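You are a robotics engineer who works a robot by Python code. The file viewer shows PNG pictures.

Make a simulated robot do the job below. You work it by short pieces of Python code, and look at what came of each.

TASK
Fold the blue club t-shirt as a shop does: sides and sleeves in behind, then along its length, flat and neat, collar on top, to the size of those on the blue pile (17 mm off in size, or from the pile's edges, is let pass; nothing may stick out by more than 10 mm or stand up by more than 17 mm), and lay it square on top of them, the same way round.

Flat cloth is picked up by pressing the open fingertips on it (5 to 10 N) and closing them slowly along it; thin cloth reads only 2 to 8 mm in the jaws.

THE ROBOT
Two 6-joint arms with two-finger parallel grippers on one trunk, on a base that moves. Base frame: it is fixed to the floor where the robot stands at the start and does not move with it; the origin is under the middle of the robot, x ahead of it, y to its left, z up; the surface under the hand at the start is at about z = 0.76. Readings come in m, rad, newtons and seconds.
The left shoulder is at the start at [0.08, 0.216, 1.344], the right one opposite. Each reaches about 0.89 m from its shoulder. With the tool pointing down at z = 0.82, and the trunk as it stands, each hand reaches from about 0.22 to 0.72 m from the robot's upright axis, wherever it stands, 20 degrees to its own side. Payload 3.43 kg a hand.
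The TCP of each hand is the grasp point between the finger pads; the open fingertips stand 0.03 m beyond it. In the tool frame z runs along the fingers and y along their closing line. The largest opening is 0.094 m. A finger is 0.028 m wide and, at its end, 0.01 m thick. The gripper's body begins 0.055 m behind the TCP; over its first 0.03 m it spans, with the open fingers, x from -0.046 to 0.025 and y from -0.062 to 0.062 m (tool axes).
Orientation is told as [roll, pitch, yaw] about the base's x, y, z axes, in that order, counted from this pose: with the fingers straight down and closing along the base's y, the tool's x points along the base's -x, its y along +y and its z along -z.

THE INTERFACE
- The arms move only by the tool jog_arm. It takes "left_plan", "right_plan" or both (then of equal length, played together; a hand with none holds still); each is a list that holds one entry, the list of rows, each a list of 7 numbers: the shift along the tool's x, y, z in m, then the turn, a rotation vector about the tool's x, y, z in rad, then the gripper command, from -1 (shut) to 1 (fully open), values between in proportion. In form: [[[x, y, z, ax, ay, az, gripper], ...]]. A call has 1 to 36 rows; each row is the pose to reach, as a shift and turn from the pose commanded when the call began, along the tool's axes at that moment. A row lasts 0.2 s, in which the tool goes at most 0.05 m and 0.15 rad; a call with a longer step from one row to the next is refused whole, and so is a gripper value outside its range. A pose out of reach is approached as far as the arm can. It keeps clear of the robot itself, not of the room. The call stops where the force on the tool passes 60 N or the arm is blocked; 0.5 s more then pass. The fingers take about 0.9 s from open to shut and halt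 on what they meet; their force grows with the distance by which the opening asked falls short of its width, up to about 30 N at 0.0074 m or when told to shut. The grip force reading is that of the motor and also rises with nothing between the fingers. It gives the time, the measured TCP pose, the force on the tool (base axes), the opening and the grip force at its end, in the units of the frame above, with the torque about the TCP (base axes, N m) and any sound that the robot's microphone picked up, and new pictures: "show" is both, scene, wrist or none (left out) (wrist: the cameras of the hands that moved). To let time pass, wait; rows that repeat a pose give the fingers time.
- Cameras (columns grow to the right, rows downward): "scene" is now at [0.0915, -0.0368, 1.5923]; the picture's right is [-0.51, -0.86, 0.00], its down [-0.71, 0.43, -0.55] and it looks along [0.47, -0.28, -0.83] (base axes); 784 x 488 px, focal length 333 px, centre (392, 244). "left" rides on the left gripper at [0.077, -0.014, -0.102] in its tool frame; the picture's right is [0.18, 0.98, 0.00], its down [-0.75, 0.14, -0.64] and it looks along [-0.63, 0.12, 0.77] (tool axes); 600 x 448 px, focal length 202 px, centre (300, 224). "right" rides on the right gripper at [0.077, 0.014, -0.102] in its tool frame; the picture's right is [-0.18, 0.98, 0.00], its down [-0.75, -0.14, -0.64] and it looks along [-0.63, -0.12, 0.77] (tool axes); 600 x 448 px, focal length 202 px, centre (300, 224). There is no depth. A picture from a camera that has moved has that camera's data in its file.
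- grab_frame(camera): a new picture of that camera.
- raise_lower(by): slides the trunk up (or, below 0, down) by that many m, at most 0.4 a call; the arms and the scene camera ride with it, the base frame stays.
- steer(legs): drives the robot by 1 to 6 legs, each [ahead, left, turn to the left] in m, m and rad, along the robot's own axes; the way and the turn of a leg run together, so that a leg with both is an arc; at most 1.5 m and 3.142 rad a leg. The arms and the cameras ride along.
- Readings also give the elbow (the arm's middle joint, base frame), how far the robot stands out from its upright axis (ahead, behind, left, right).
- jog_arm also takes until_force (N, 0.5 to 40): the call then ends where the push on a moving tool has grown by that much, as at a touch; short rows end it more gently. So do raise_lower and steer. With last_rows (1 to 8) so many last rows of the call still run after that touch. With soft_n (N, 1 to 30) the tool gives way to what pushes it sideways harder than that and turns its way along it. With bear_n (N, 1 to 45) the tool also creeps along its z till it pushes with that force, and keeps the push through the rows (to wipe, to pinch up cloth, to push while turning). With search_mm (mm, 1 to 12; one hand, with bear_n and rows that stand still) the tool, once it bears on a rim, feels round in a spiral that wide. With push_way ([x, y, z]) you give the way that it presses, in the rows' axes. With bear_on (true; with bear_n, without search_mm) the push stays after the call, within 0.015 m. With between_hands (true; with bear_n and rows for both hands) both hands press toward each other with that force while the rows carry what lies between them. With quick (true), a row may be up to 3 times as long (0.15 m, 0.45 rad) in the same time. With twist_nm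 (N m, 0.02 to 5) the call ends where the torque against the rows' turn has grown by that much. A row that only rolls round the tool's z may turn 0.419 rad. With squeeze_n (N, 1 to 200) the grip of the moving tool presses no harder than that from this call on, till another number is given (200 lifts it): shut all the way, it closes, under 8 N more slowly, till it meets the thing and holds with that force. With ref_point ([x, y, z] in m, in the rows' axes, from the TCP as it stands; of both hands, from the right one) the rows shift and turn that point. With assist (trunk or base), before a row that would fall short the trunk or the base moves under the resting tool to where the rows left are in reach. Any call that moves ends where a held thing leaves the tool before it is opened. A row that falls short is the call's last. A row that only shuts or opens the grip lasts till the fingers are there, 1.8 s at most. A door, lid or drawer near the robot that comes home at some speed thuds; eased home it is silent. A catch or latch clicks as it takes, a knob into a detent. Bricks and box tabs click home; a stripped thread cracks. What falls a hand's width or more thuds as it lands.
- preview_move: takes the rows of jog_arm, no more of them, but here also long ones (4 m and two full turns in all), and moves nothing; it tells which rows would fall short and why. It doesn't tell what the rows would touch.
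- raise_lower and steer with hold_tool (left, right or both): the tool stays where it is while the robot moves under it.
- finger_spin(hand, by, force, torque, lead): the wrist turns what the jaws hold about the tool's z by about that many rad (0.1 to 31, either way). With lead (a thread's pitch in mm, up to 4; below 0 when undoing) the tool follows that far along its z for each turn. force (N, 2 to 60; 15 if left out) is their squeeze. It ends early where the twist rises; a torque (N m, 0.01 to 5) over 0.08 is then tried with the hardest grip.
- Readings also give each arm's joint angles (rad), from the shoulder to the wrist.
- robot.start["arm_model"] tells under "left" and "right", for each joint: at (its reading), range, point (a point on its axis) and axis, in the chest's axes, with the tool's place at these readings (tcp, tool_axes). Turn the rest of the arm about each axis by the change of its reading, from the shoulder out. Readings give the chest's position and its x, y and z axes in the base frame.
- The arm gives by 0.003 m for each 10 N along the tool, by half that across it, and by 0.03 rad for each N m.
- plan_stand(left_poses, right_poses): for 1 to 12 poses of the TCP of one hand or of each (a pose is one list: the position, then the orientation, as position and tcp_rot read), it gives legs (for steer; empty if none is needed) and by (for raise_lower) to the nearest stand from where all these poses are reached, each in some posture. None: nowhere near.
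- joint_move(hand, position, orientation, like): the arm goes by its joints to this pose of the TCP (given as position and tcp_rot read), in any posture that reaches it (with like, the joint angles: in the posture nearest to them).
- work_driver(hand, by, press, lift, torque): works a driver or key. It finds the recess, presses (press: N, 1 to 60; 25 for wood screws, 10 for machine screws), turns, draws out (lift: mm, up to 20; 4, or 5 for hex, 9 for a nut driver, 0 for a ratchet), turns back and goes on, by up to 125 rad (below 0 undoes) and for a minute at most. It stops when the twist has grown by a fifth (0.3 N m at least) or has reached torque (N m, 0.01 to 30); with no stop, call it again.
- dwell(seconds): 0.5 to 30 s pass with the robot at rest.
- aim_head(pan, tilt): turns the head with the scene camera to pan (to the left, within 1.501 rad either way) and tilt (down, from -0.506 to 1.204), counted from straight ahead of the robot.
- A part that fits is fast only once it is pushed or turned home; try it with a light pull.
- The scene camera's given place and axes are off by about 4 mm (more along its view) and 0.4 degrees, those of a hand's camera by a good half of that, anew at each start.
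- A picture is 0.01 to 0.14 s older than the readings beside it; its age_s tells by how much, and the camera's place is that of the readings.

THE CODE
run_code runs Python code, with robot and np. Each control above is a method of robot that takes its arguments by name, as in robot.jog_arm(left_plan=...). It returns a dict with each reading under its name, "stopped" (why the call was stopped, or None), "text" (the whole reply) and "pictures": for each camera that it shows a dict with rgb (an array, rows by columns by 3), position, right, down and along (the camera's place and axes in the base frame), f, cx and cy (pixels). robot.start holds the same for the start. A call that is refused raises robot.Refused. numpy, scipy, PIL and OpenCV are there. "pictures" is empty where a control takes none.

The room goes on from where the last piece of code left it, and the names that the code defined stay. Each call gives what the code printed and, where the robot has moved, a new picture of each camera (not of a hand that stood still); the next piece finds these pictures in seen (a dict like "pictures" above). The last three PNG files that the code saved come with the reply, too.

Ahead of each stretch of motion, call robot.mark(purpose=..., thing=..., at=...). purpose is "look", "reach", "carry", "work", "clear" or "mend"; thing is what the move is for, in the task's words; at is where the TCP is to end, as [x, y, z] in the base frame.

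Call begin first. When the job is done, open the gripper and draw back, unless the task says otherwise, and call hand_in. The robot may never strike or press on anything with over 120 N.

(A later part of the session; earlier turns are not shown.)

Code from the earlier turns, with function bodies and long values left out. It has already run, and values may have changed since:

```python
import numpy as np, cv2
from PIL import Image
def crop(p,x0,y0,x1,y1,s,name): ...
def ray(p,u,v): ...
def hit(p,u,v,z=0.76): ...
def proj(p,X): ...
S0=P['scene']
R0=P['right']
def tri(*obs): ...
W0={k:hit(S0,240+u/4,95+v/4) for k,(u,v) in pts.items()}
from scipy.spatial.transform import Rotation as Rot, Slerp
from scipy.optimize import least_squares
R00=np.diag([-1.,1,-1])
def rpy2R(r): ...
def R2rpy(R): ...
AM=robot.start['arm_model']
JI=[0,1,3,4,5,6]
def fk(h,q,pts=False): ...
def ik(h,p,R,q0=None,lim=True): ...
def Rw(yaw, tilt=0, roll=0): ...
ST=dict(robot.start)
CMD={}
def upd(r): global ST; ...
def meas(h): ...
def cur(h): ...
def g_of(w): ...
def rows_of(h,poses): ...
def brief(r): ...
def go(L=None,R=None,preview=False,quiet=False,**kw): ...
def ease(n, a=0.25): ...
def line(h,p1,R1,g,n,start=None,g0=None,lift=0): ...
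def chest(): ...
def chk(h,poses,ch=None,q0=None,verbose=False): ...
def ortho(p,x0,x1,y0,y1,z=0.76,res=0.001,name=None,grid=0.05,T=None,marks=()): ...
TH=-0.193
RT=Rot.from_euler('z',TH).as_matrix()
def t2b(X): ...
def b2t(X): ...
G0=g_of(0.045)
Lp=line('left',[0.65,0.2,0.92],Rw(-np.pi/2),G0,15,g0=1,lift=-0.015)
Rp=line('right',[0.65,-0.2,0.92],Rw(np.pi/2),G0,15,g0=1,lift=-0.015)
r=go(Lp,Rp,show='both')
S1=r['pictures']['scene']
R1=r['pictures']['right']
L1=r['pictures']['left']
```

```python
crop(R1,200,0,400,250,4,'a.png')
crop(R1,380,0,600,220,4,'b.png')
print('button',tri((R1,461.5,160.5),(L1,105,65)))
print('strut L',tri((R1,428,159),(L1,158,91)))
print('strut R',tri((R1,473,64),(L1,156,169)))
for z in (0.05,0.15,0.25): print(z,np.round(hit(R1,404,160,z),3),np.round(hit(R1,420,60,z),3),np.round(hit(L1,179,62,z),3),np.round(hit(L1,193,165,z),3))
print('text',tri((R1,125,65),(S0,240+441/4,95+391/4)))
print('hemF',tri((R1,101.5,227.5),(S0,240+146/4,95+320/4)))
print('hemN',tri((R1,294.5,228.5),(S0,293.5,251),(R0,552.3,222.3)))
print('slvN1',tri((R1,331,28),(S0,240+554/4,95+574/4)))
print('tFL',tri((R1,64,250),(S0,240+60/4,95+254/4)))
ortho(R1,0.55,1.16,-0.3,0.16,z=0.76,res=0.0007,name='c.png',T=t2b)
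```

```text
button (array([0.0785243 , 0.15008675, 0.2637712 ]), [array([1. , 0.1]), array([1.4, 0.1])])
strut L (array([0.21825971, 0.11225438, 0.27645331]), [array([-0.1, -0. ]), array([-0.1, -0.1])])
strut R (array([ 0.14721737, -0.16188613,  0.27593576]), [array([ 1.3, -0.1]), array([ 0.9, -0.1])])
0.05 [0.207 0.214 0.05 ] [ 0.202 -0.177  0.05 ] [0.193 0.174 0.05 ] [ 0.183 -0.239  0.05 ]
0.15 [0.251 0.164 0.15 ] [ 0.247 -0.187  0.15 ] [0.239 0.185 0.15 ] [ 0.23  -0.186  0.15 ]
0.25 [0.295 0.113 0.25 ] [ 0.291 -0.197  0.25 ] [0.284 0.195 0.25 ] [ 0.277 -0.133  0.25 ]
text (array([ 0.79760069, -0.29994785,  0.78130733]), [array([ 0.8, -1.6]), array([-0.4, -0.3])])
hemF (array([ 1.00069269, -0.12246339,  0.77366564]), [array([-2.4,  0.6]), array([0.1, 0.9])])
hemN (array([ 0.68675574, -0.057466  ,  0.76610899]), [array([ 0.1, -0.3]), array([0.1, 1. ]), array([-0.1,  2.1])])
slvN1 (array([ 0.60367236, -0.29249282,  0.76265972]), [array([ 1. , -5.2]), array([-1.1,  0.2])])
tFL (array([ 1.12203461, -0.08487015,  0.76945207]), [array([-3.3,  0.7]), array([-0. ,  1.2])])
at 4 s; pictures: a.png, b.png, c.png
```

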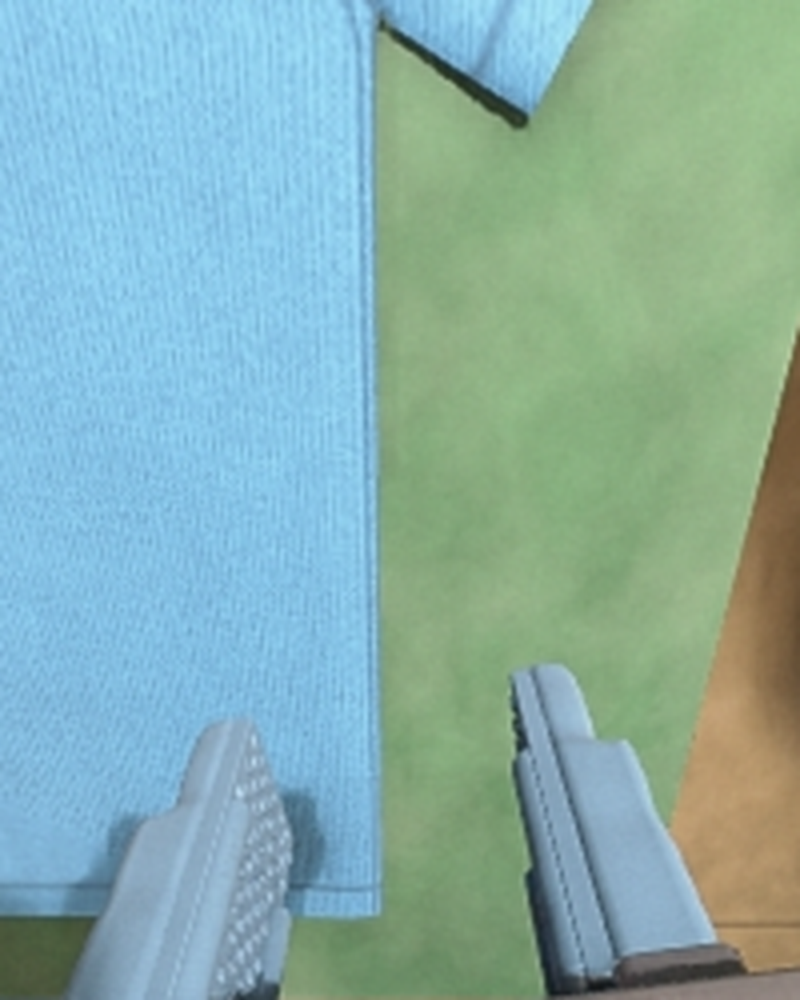

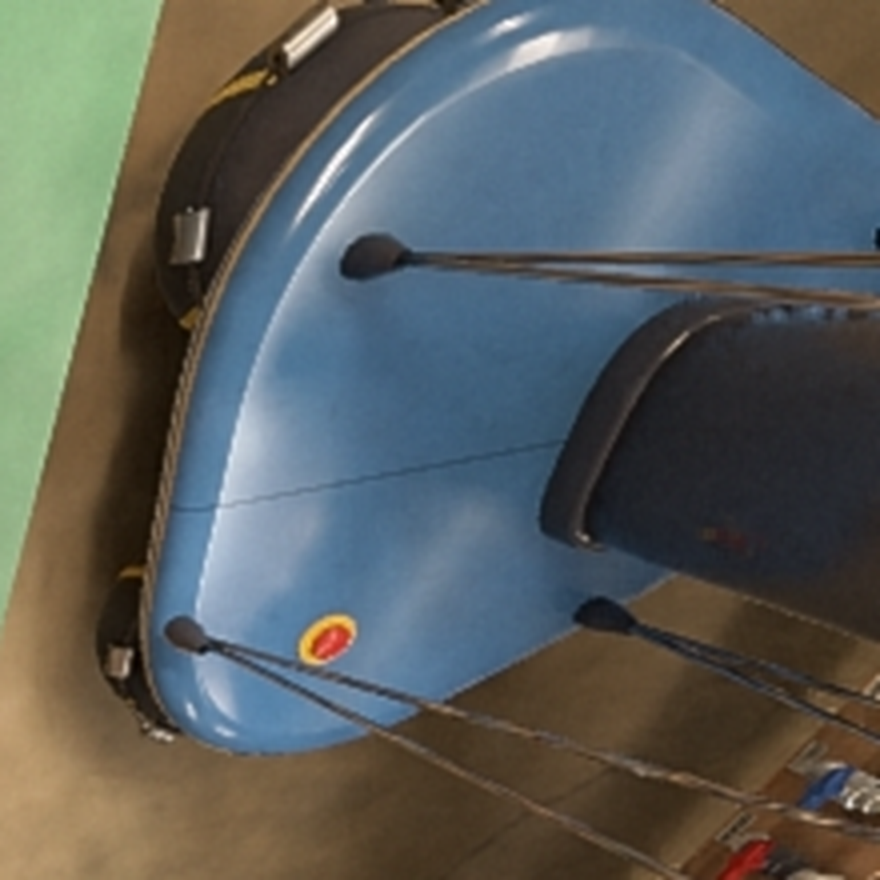

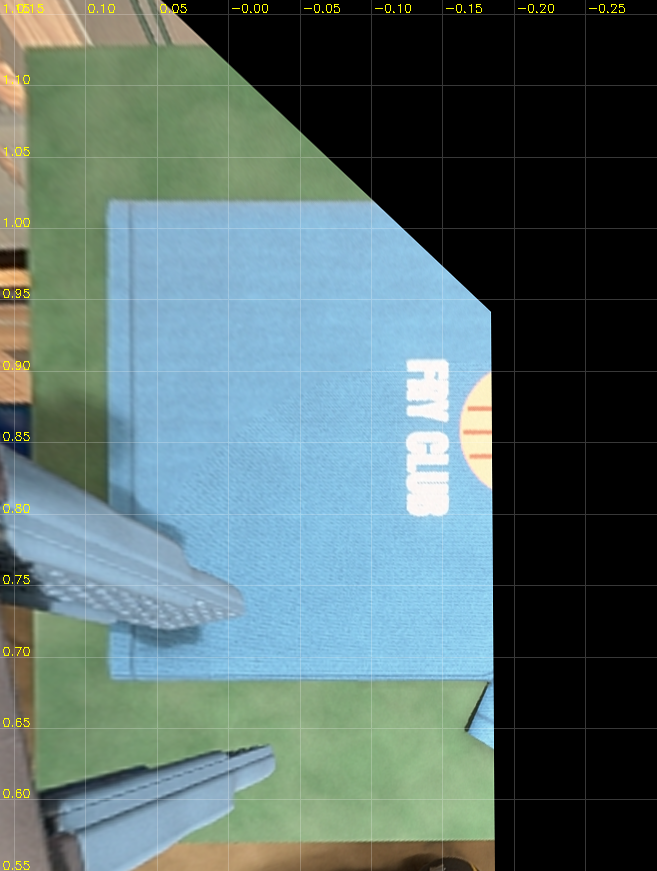

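```python
for cz in (1.25,1.28,1.30):
    ch=(np.array([0,0,cz]),np.eye(3))
    print(cz)
    q=np.array([-0.03,0.67,1.15,0,-1.82,-1.54])
    for x,z,t in [(0.69,0.85,0),(0.69,0.785,0),(0.69,0.9,15),(0.70,1.0,30),(0.74,1.15,45),(0.65,1.05,45),(0.55,0.95,45),(0.45,0.85,45),(0.38,0.785,45),(0.62,0.785,0),(0.70,0.785,0),(0.55,0.92,30),(0.40,0.79,0)]:
        q,e=ik('right',np.array([x,-0.2,z-cz]),Rw(np.pi/2,np.radians(t)),q);print('  ',x,z,t,np.round(q,2),round(e,4),np.round(fk('right',q,True)[2][2]+[0,0,cz],2))
def leg_to(u,v,head):
    c,A=chest();h0=np.arctan2(A[1,0],A[0,0]);th=head-h0
    d=t2b([u,v,0])[:2]-c[:2];a=h0+th/2
    k=1 if abs(th)<1e-6 else (th/2)/np.sin(th/2)
    return [float(k*(np.cos(a)*d[0]+np.sin(a)*d[1])),float(k*(-np.sin(a)*d[0]+np.cos(a)*d[1])),float(th)]
print(leg_to(0.259,-0.137,TH))
```

```text
1.25
   0.69 0.85 0 [-0.03  0.83  0.93  0.   -1.76 -1.55] 0.0 [ 0.37 -0.21  1.03]
   0.69 0.785 0 [-0.03  0.84  0.71  0.   -1.55 -1.55] 0.0 [ 0.37 -0.21  1.04]
   0.69 0.9 15 [-0.03  0.68  1.35 -0.01 -1.77 -1.55] 0.0 [ 0.34 -0.21  0.99]
   0.7 1.0 30 [-0.03  0.68  1.62 -0.02 -1.78 -1.55] 0.0 [ 0.34 -0.21  0.99]
   0.74 1.15 45 [-0.03  0.9   1.65 -0.02 -1.76 -1.55] 0.0 [ 0.39 -0.21  1.05]
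   0.65 1.05 45 [-0.04  0.53  2.01 -0.03 -1.75 -1.55] 0.0 [ 0.29 -0.21  0.96]
   0.55 0.95 45 [-0.05  0.11  2.25 -0.03 -1.58 -1.54] 0.0 [ 0.16 -0.21  0.89]
   0.45 0.85 45 [-0.07 -0.32  2.32 -0.05 -1.22 -1.5 ] 0.0 [ 0.   -0.22  0.89]
   0.38 0.785 45 [-0.1  -0.57  2.27 -0.09 -0.92 -1.45] 0.0 [-0.08 -0.23  0.92]
   0.62 0.785 0 [-0.03  0.55  1.22  0.   -1.78 -1.54] 0.0 [ 0.3  -0.21  0.96]
   0.7 0.785 0 [-0.03  0.9   0.58  0.   -1.48 -1.55] 0.0 [ 0.39 -0.21  1.05]
   0.55 0.92 30 [-0.04  0.22  2.12 -0.02 -1.81 -1.54] 0.0 [ 0.19 -0.21  0.9 ]
   0.4 0.79 0 [-0.05 -0.06  2.08  0.   -2.01 -1.52] 0.0044 [ 0.1  -0.21  0.89]
1.28
   0.69 0.85 0 [-0.03  0.82  0.85  0.   -1.67 -1.55] 0.0 [ 0.37 -0.21  1.06]
   0.69 0.785 0 [-0.03  0.88  0.53  0.   -1.41 -1.55] 0.0 [ 0.38 -0.21  1.08]
   0.69 0.9 15 [-0.03  0.65  1.3  -0.01 -1.69 -1.54] 0.0 [ 0.33 -0.21  1.01]
   0.7 1.0 30 [-0.03  0.64  1.6  -0.02 -1.71 -1.55] 0.0 [ 0.32 -0.21  1.01]
   0.74 1.15 45 [-0.03  0.84  1.65 -0.02 -1.71 -1.55] 0.0 [ 0.37 -0.21  1.06]
   0.65 1.05 45 [-0.04  0.47  1.99 -0.03 -1.67 -1.55] 0.0 [ 0.28 -0.21  0.97]
   0.55 0.95 45 [-0.05  0.06  2.21 -0.03 -1.48 -1.53] 0.0 [ 0.14 -0.21  0.92]
   0.45 0.85 45 [-0.07 -0.34  2.24 -0.05 -1.12 -1.5 ] 0.0 [-0.01 -0.22  0.93]
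   0.38 0.785 45 [-0.1  -0.56  2.18 -0.1  -0.83 -1.44] 0.0 [-0.08 -0.23  0.95]
   0.62 0.785 0 [-0.03  0.55  1.14  0.   -1.69 -1.54] 0.0 [ 0.3  -0.21  0.99]
   0.7 0.785 0 [-0.03  1.03  0.22  0.   -1.25 -1.55] 0.0007 [ 0.41 -0.21  1.13]
   0.55 0.92 30 [-0.05  1.25  0.03 -0.04 -1.5  -1.5 ] 0.2052 [ 0.44 -0.2   1.2 ]
   0.4 0.79 0 [-0.05  0.92  0.03  0.   -1.61 -1.52] 0.1832 [ 0.39 -0.2   1.09]
1.3
   0.69 0.85 0 [-0.03  0.83  0.77  0.   -1.6  -1.55] 0.0 [ 0.37 -0.21  1.08]
   0.69 0.785 0 [-0.03  1.    0.22  0.   -1.21 -1.55] 0.0006 [ 0.4  -0.21  1.14]
   0.69 0.9 15 [-0.03  0.64  1.26 -0.01 -1.64 -1.54] 0.0 [ 0.32 -0.21  1.03]
   0.7 1.0 30 [-0.03  0.61  1.58 -0.02 -1.66 -1.55] 0.0 [ 0.32 -0.21  1.02]
   0.74 1.15 45 [-0.03  0.8   1.66 -0.02 -1.67 -1.55] 0.0 [ 0.36 -0.21  1.07]
   0.65 1.05 45 [-0.04  0.43  1.97 -0.03 -1.62 -1.55] 0.0 [ 0.26 -0.21  0.99]
   0.55 0.95 45 [-0.05  0.03  2.17 -0.03 -1.41 -1.53] 0.0 [ 0.13 -0.21  0.94]
   0.45 0.85 45 [-0.07 -0.35  2.19 -0.06 -1.05 -1.49] 0.0 [-0.01 -0.22  0.95]
   0.38 0.785 45 [-0.1  -0.56  2.11 -0.1  -0.77 -1.43] 0.0 [-0.08 -0.23  0.97]
   0.62 0.785 0 [-0.03  0.55  1.07  0.   -1.62 -1.54] 0.0 [ 0.3  -0.21  1.01]
   0.7 0.785 0 [-0.03  1.    0.22  0.   -1.2  -1.55] 0.0072 [ 0.4  -0.21  1.14]
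   0.55 0.92 30 [-0.05  1.22  0.03 -0.04 -1.44 -1.5 ] 0.2008 [ 0.43 -0.2   1.21]
   0.4 0.79 0 [-0.05  0.89  0.03  0.   -1.55 -1.52] 0.1748 [ 0.38 -0.2   1.1 ]
[0.24457628526817995, -0.16160657634083778, -0.193]
at 4 s; pictures: none, as the robot has not moved
```

```python
robot.mark(purpose="reach",thing="blue club t-shirt",at=[*map(float,t2b([0.91,-0.337,0.85]))])
r=upd(robot.steer(legs=[leg_to(0.259,-0.137,TH)]));CMD.clear();brief(r)
S2=r['pictures']['scene']
c,A=chest();print(b2t(c),np.arctan2(A[1,0],A[0,0]))
R2=robot.grab_frame(camera='right')['pictures']['right'];L2=robot.grab_frame(camera='left')['pictures']['left']
if not r['stopped']:
    r=upd(robot.raise_lower(by=-0.072));CMD.clear();brief(r)
for h in('left','right'):print(b2t(meas(h)[0]))
```

```text
t 6.8 stopped: None
left [0.9026, -0.1138, 0.9207] [-0.002, 0.0, -1.764] F [0.0, 1.0, -0.9] gap 0.0452 gf 0.1
right [0.8255, -0.5065, 0.9209] [-0.003, -0.002, 1.375] F [2.0, 0.7, 1.5] gap 0.0448 gf 0.2
robot x, y, heading: [0.2289, -0.1849, -0.193] | chest position: [0.2263, -0.185, 1.3434]
[ 0.25758209 -0.13815989  1.3434    ] -0.19370857910621725
t 8.2 stopped: None
left [0.9037, -0.1142, 0.8486] [-0.002, 0.0, -1.766] F [0.2, 0.6, 0.1] gap 0.0452 gf 0.1
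right [0.8269, -0.5076, 0.8485] [-0.003, -0.002, 1.374] F [0.3, -0.1, -2.1] gap 0.0448 gf 0.0
robot x, y, heading: [0.2292, -0.1852, -0.193] | chest position: [0.2278, -0.186, 1.2712]
[0.90882524 0.06125365 0.8486    ]
[ 0.90890688 -0.33957274  0.8485    ]
at 8 s; pictures: scene, right, left
```

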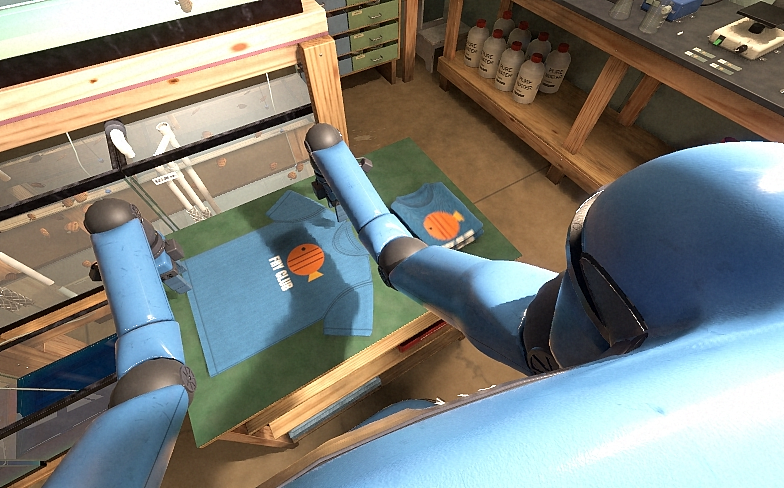

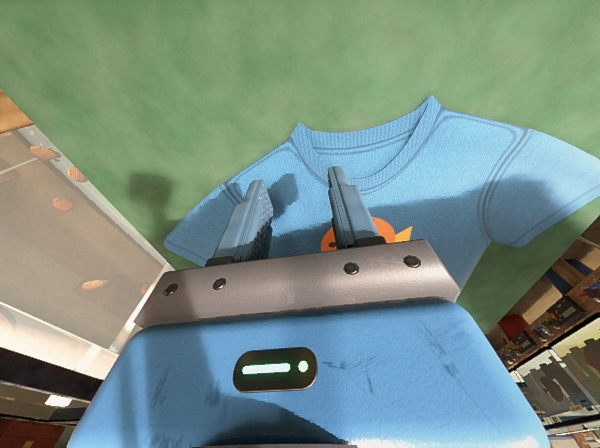

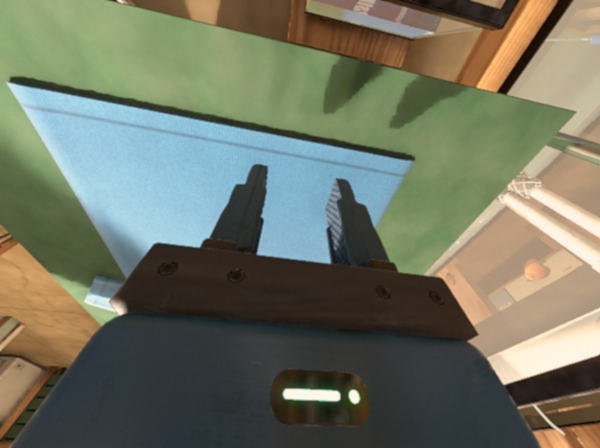

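```python
S3=seen['scene'];R3=seen['right'];L3=seen['left']
a=ortho(R3,0.57,1.14,-0.43,-0.13,z=0.763,res=0.0006,T=t2b)
b=ortho(R2,0.57,1.14,-0.43,-0.13,z=0.763,res=0.0006,T=t2b)
Image.fromarray(np.hstack([a,b])).save('a.png')
a=ortho(L3,0.57,1.14,-0.15,0.15,z=0.763,res=0.0006,T=t2b)
b=ortho(L2,0.57,1.14,-0.15,0.15,z=0.763,res=0.0006,T=t2b)
Image.fromarray(np.hstack([a,b])).save('b.png')
ortho(S3,0.52,1.16,-0.76,0.16,z=0.763,res=0.0008,T=t2b,name='c.png')
```

```text
at 8 s; pictures: a.png, b.png, c.png
```

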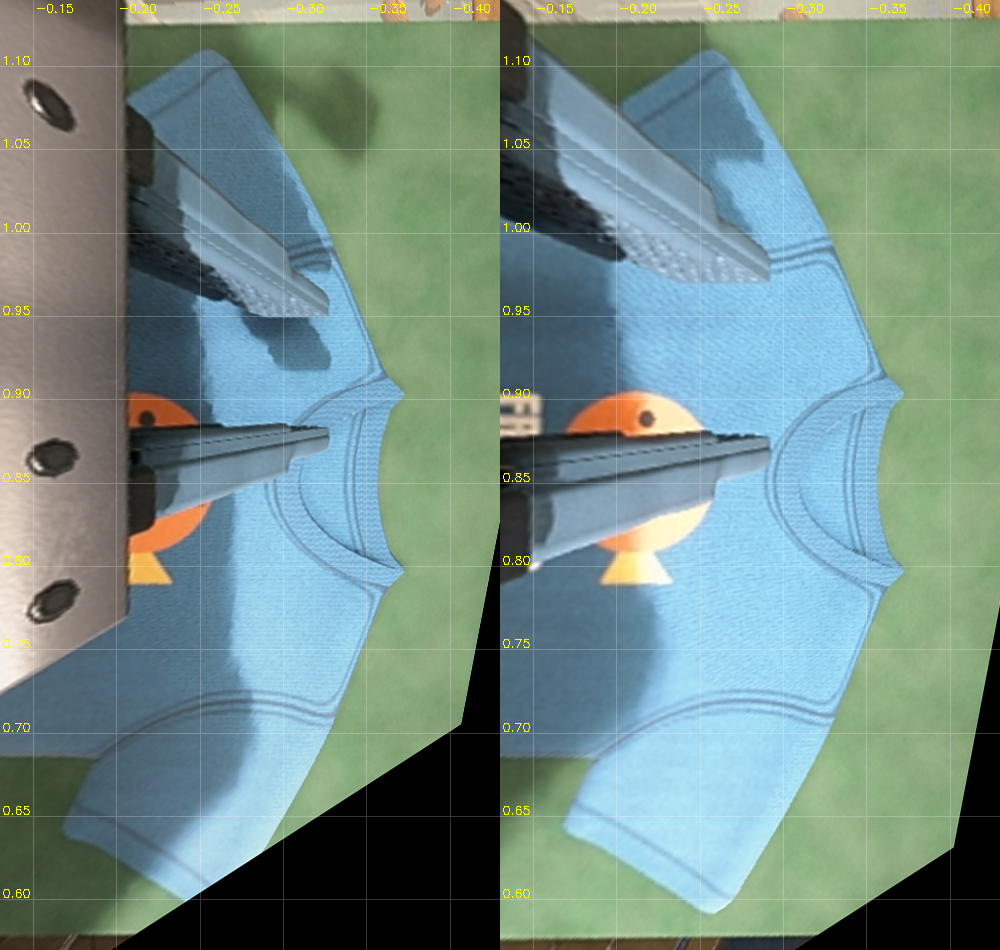

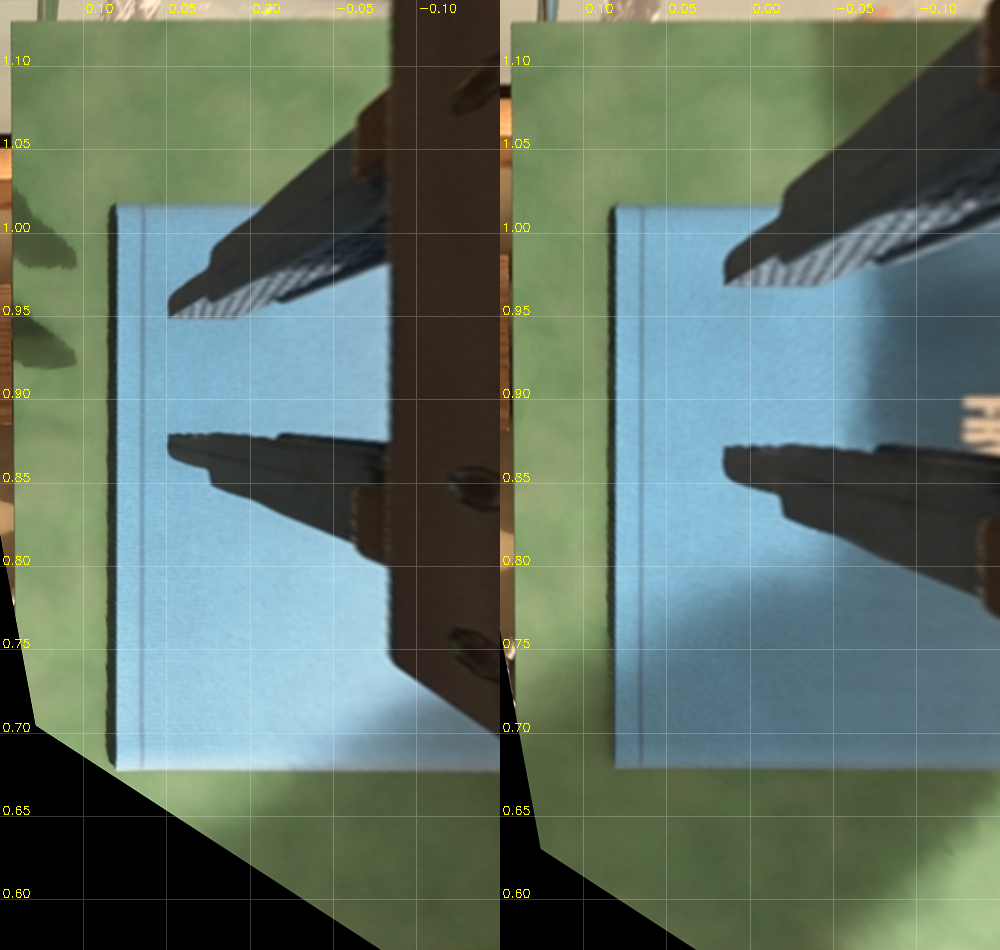

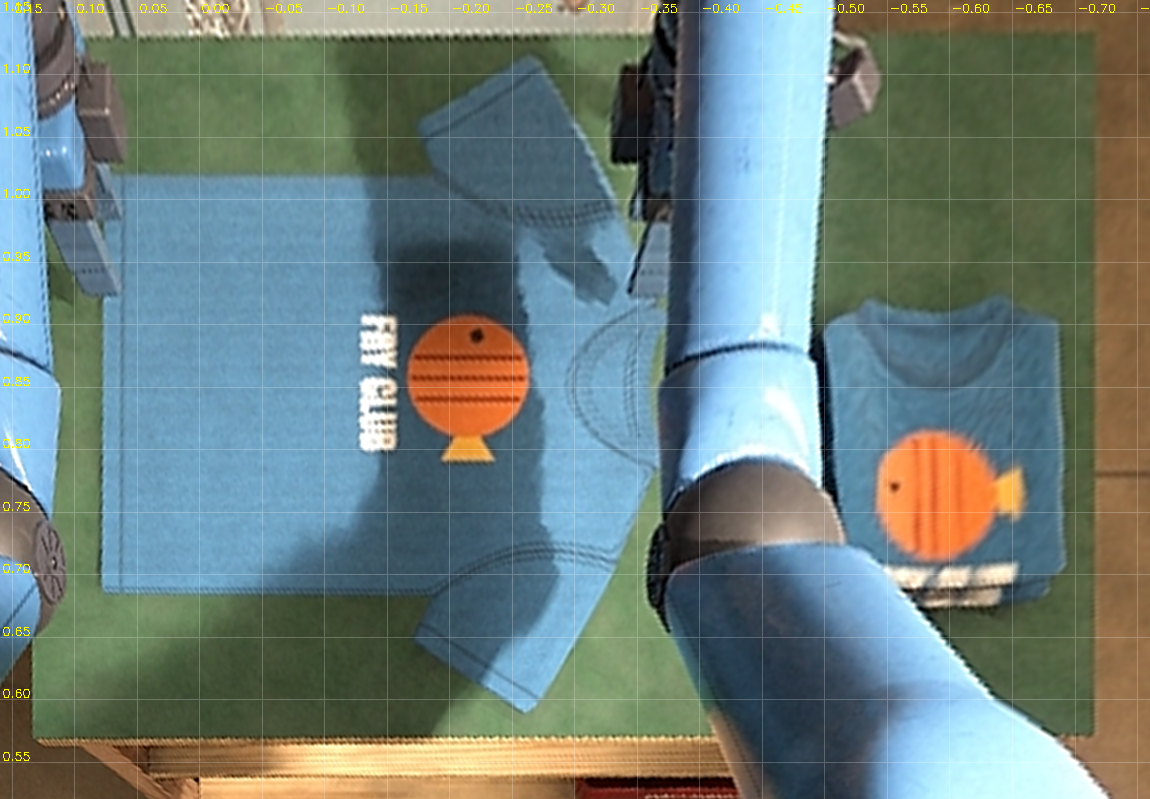

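```python
def Rt(yaw,tilt=0,roll=0): return RT@Rw(yaw,tilt,roll)
HP=np.pi/2
pL=t2b([0.943,0.063,0.802]);pR=t2b([0.943,-0.328,0.802])
robot.mark(purpose="reach",thing="blue club t-shirt",at=[*map(float,t2b([0.943,-0.328,0.792]))])
Lp=line('left',pL,Rt(-HP),G0,6,lift=0.006);Rp=line('right',pR,Rt(HP),G0,6,lift=0.006)
chk('left',Lp);chk('right',Rp)
r=go(Lp,Rp,show='wrist')
R4=r['pictures']['right'];L4=r['pictures']['left']
def hold(h,ws):
    p,R=cur(h);return [(p,R,g_of(w)) for w in ws]
ws=[0.045]*5
r=go(hold('left',ws),hold('right',ws),bear_n=7)
```

```text
left worst 0.0 max dq 0.1 step 0.014 0.001 q end [-0.02  0.8   0.76 -0.   -1.56 -1.55]
right worst 0.0 max dq 0.1 step 0.014 0.001 q end [-0.04  0.81  0.75  0.   -1.56 -1.53]
t 10.0 stopped: None
left [0.9374, -0.1193, 0.8019] [-0.002, 0.0, -1.765] F [-0.4, 1.0, 0.4] gap 0.0452 gf 0.0
right [0.8617, -0.5027, 0.8017] [-0.003, -0.002, 1.374] F [0.1, -1.9, -1.0] gap 0.0448 gf 0.1
left joints allow a turn about the tool's z of: [1.396, -4.538] | right joints allow a turn about the tool's z of: [4.538, -1.396] | robot x, y, heading: [0.2292, -0.1852, -0.193] | chest position: [0.2276, -0.1861, 1.2712]
t 11.2 stopped: None
left [0.9374, -0.1195, 0.793] [0.002, 0.0, -1.765] F [0.2, 0.2, 5.0] gap 0.0452 gf 0.1
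right [0.8621, -0.5027, 0.7921] [-0.005, -0.002, 1.374] F [0.9, -3.3, 5.1] gap 0.0448 gf 0.2
left joints allow a turn about the tool's z of: [1.396, -4.538] | right joints allow a turn about the tool's z of: [4.538, -1.396] | robot x, y, heading: [0.2292, -0.1852, -0.193] | chest position: [0.2261, -0.1859, 1.2715]
at 11 s; pictures: scene, right, left
```

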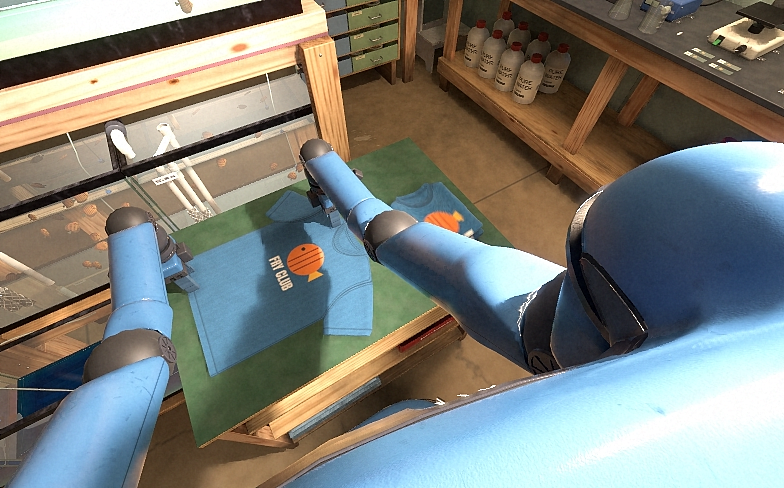

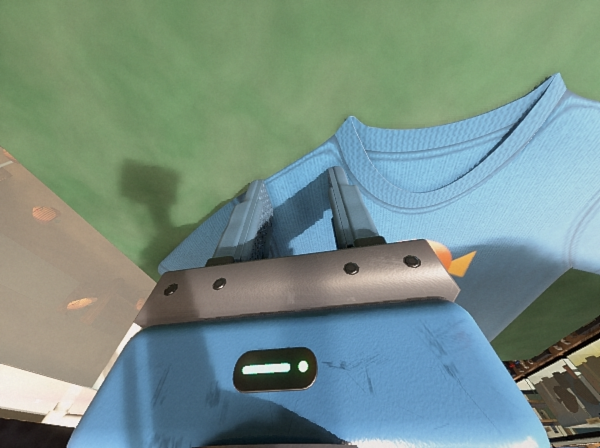

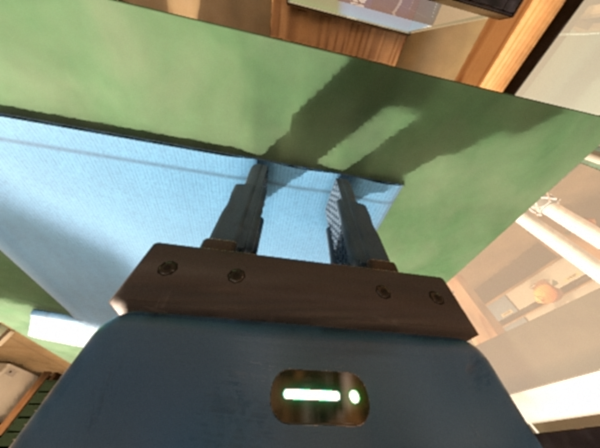

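```python
robot.mark(purpose="work",thing="blue club t-shirt",at=[*map(float,meas('right')[0])])
ws=[0.045,0.040,0.035,0.030,0.025,0.020,0.015,0.010,0.005,0,0]
r=go(hold('left',ws),hold('right',ws),bear_n=7,show='both')
crop(r['pictures']['right'],180,90,420,270,4,'a.png');crop(r['pictures']['left'],180,90,420,270,4,'b.png')
```

```text
t 20.6 stopped: None
left [0.937, -0.1199, 0.7928] [0.009, 0.0, -1.764] F [-0.2, -0.5, 6.6] gap 0.0023 gf 30.6
right [0.8618, -0.502, 0.7921] [-0.003, -0.002, 1.381] F [-2.4, 0.5, 6.9] gap 0.0061 gf 4.2
left joints allow a turn about the tool's z of: [1.396, -4.538] | right joints allow a turn about the tool's z of: [4.538, -1.396] | robot x, y, heading: [0.2292, -0.1852, -0.193] | chest position: [0.2255, -0.1857, 1.2713]
at 21 s; pictures: scene, right, left, a.png, b.png
```

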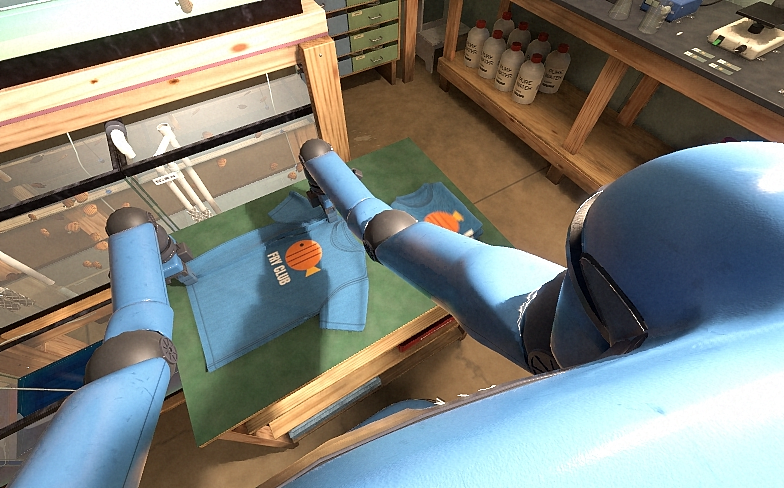

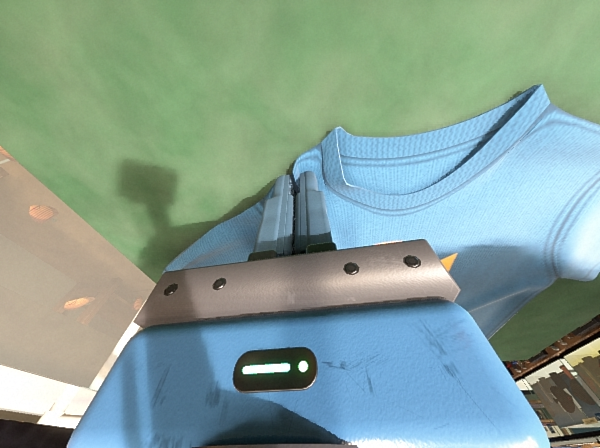

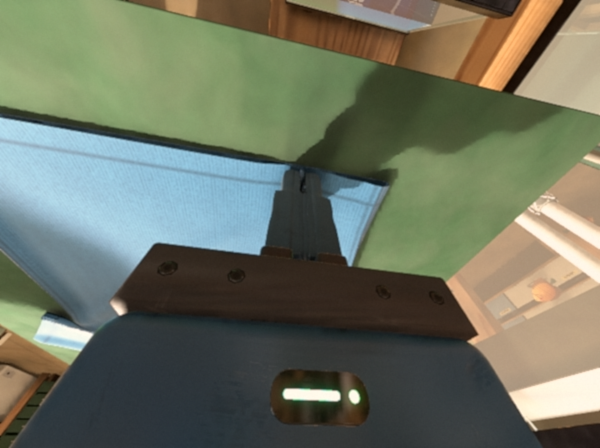

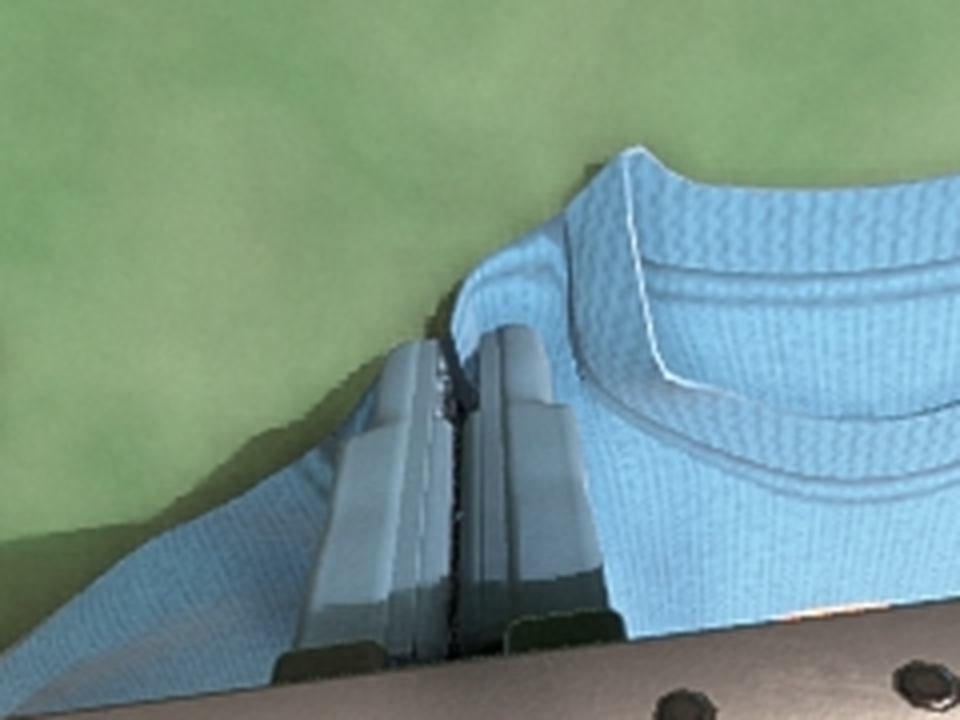

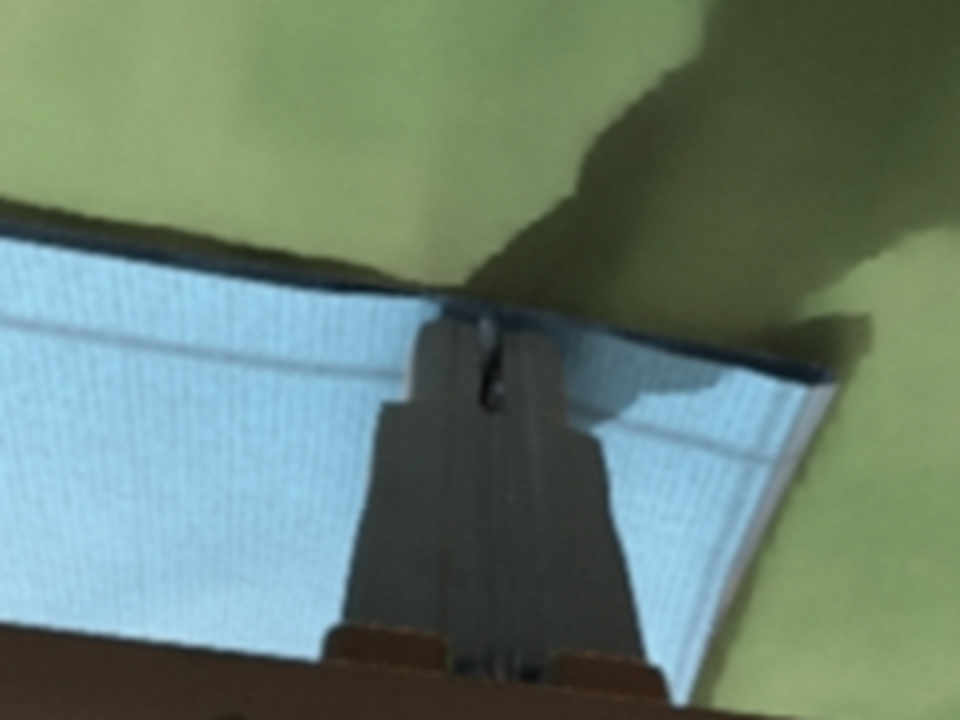

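```python
def tip_pose(u,v,z,yaw,tilt=0,roll=0):
    R=Rt(yaw,tilt,roll);return t2b([u,v,z])-0.03*R[:,2],R
def tip(h):
    p,R=meas(h);return b2t(p+0.03*R[:,2])
print(tip('left'),tip('right'))
robot.mark(purpose="work",thing="blue club t-shirt",at=[*map(float,tip_pose(0.945,-0.329,0.87,HP,0.25)[0])])
Lp=hold('left',[0])+line('left',*tip_pose(0.945,0.064,0.87,-HP,0.25),-1,8)
Rp=hold('right',[0])+line('right',*tip_pose(0.945,-0.329,0.87,HP,0.25),-1,8)
chk('left',Lp);chk('right',Rp)
r=go(Lp,Rp,show='both')
crop(r['pictures']['scene'],140,140,420,400,4,'a.png')
```

```text
[0.94287025 0.0620465  0.76280121] [ 0.94217461 -0.32732247  0.76210019]
left worst 0.0 max dq 0.13 step 0.016 0.038 q end [-0.02  0.63  1.35 -0.01 -1.74 -1.55]
right worst 0.0 max dq 0.13 step 0.016 0.038 q end [-0.05  0.64  1.35 -0.01 -1.74 -1.53]
t 22.7 stopped: None
left [0.9323, -0.1166, 0.894] [0.25, 0.002, -1.765] F [0.4, 0.2, 0.1] gap 0.0023 gf 30.1
right [0.8568, -0.5028, 0.8938] [-0.25, -0.005, 1.381] F [-0.5, 1.3, -1.3] gap 0.0027 gf 29.9
left joints allow a turn about the tool's z of: [1.396, -4.538] | right joints allow a turn about the tool's z of: [4.538, -1.396] | robot x, y, heading: [0.2292, -0.1852, -0.193] | chest position: [0.2274, -0.186, 1.2712]
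at 23 s; pictures: scene, right, left, a.png
```

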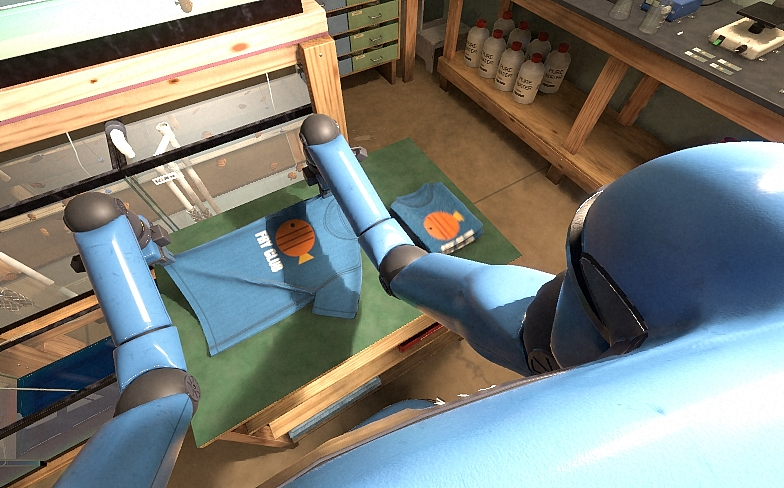

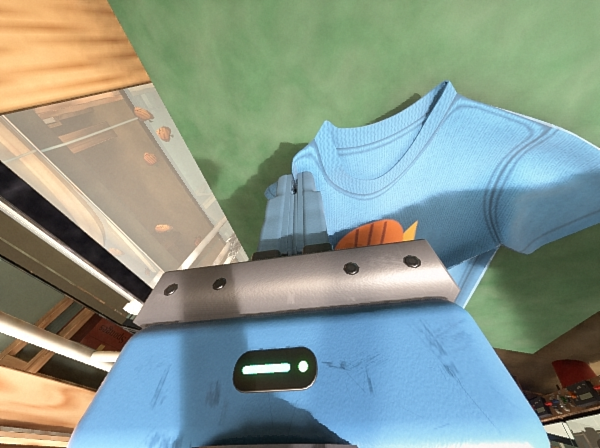

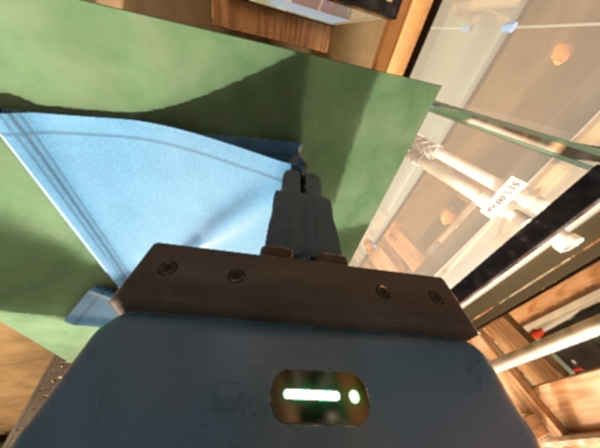

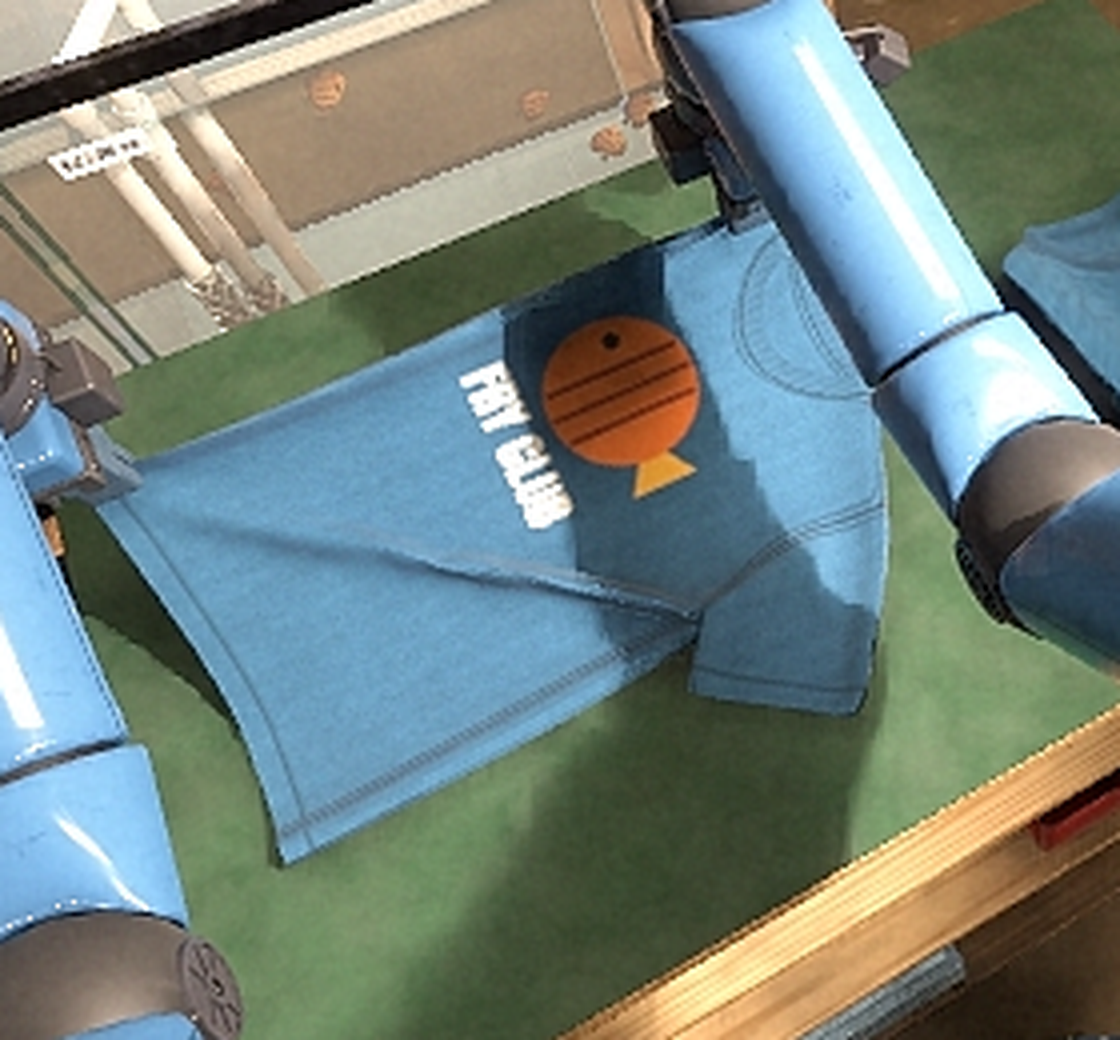

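```python
def enh(p,x0,y0,x1,y1,s,name,gam=0.6):
    a=(255*(p['rgb'][y0:y1,x0:x1]/255.)**gam).astype(np.uint8)
    Image.fromarray(a).resize(((x1-x0)*s,(y1-y0)*s),Image.LANCZOS).save(name)
enh(seen['left'],0,60,380,340,3,'a.png')
enh(seen['left'],190,110,350,220,7,'b.png')
enh(seen['right'],220,60,600,340,3,'c.png',0.9)
```

```text
at 23 s; pictures: a.png, b.png, c.png
```

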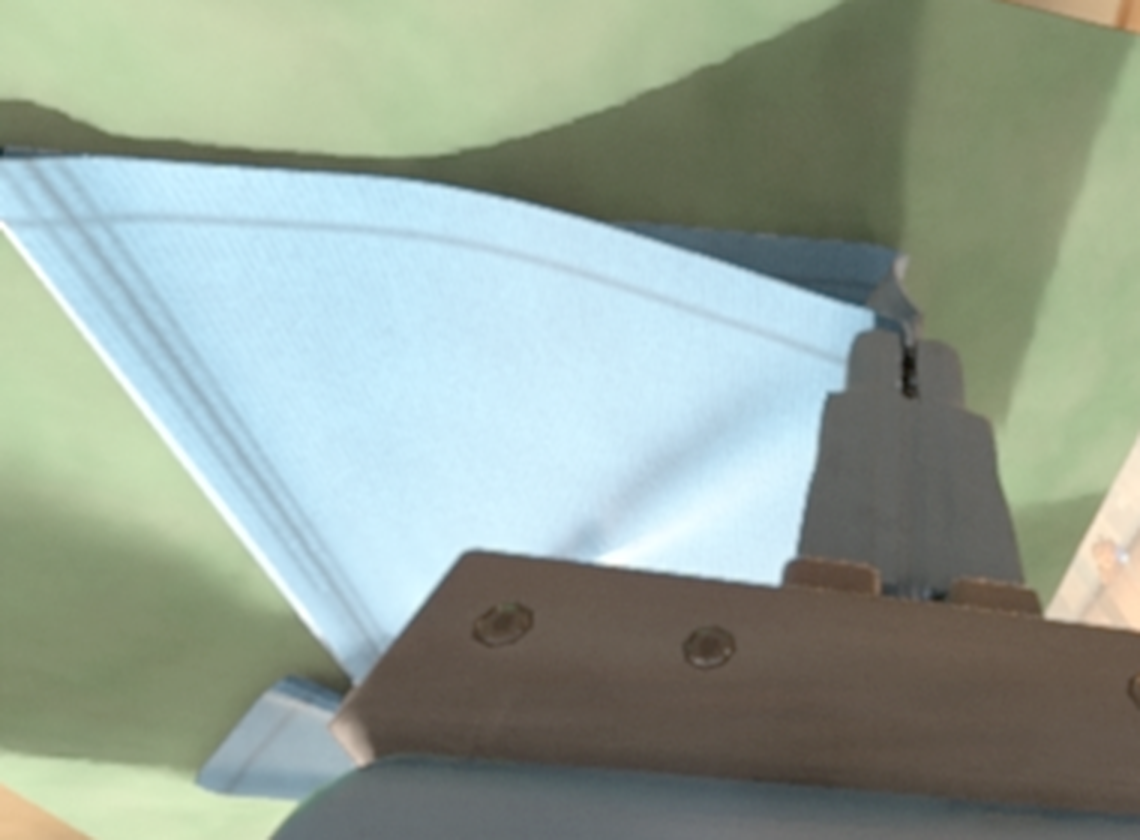

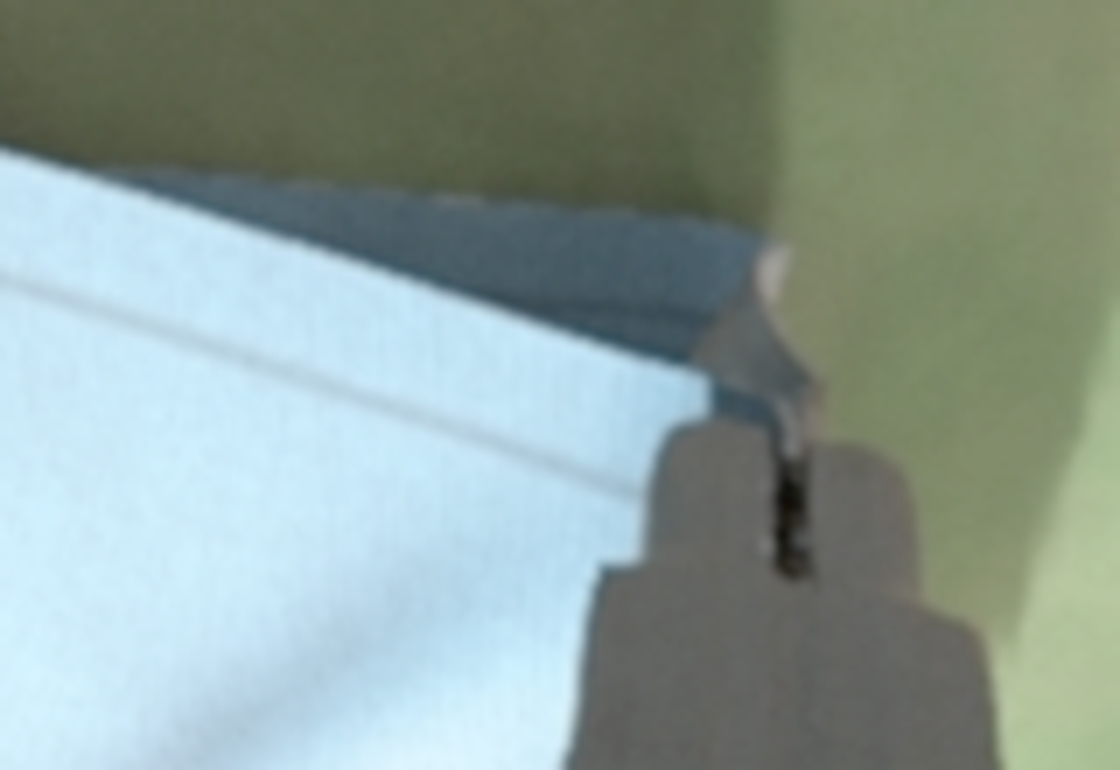

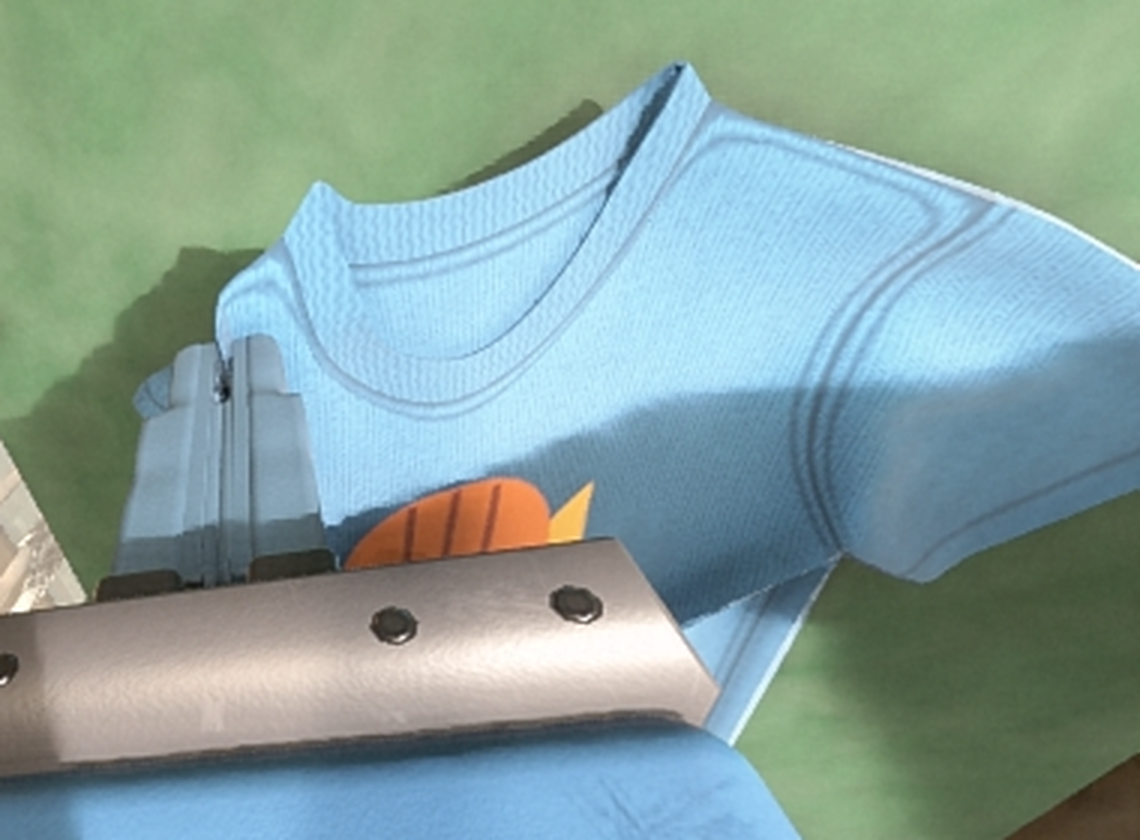

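```python
from scipy.interpolate import PchipInterpolator, CubicSpline
def curve(keys,n,g=-1,tt=None,a=0.25):
    # keys: rows of [u,v,z(tip),yaw,tilt,roll] in table axes
    K=np.array(keys,float)
    if tt is None:
        d=np.linalg.norm(np.diff(K[:,:3],axis=0),axis=1)+0.1*np.abs(np.diff(K[:,3:],axis=0)).sum(1)+1e-5
        tt=np.r_[0,np.cumsum(d)]
    tt=np.array(tt,float)/tt[-1]
    f=PchipInterpolator(tt,K);S=ease(n,a)
    gs=[g]*n if np.isscalar(g) else np.interp(S,tt,g)
    return [(*tip_pose(*f(s)),gg) for s,gg in zip(S,gs)]
robot.mark(purpose="mend",thing="blue club t-shirt",at=[*map(float,tip_pose(0.865,0.064,0.768,-HP,0.1)[0])])
Lp=curve([[0.945,0.064,0.87,-HP,0.25,0],[0.895,0.064,0.83,-HP,0.2,0],[0.865,0.064,0.769,-HP,0.1,0]],8,tt=[0,1,2])
Rp=curve([[0.945,-0.329,0.87,HP,0.25,0],[0.905,-0.329,0.83,HP,0.25,0],[0.88,-0.327,0.785,HP,0.25,0]],8,tt=[0,1,2])
chk('left',Lp);chk('right',Rp)
r=go(Lp,Rp,show='both')
enh(r['pictures']['left'],150,60,450,280,4,'a.png',0.8)
```

```text
left worst 0.0 max dq 0.05 step 0.02 0.031 q end [-0.02  0.43  1.39 -0.   -1.73 -1.55]
right worst 0.0 max dq 0.04 step 0.017 0.0 q end [-0.06  0.39  1.5  -0.01 -1.64 -1.52]
t 24.9 stopped: None
left [0.8584, -0.1029, 0.7995] [0.105, 0.0, -1.765] F [0.6, -0.1, 2.8] gap 0.0023 gf 30.1
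right [0.7935, -0.4888, 0.8137] [-0.25, 0.007, 1.372] F [-1.0, 0.3, -0.4] gap 0.0027 gf 30.2
left joints allow a turn about the tool's z of: [1.396, -4.538] | right joints allow a turn about the tool's z of: [4.363, -1.396] | robot x, y, heading: [0.2292, -0.1852, -0.193] | chest position: [0.2273, -0.186, 1.2713]
at 25 s; pictures: scene, right, left, a.png
```

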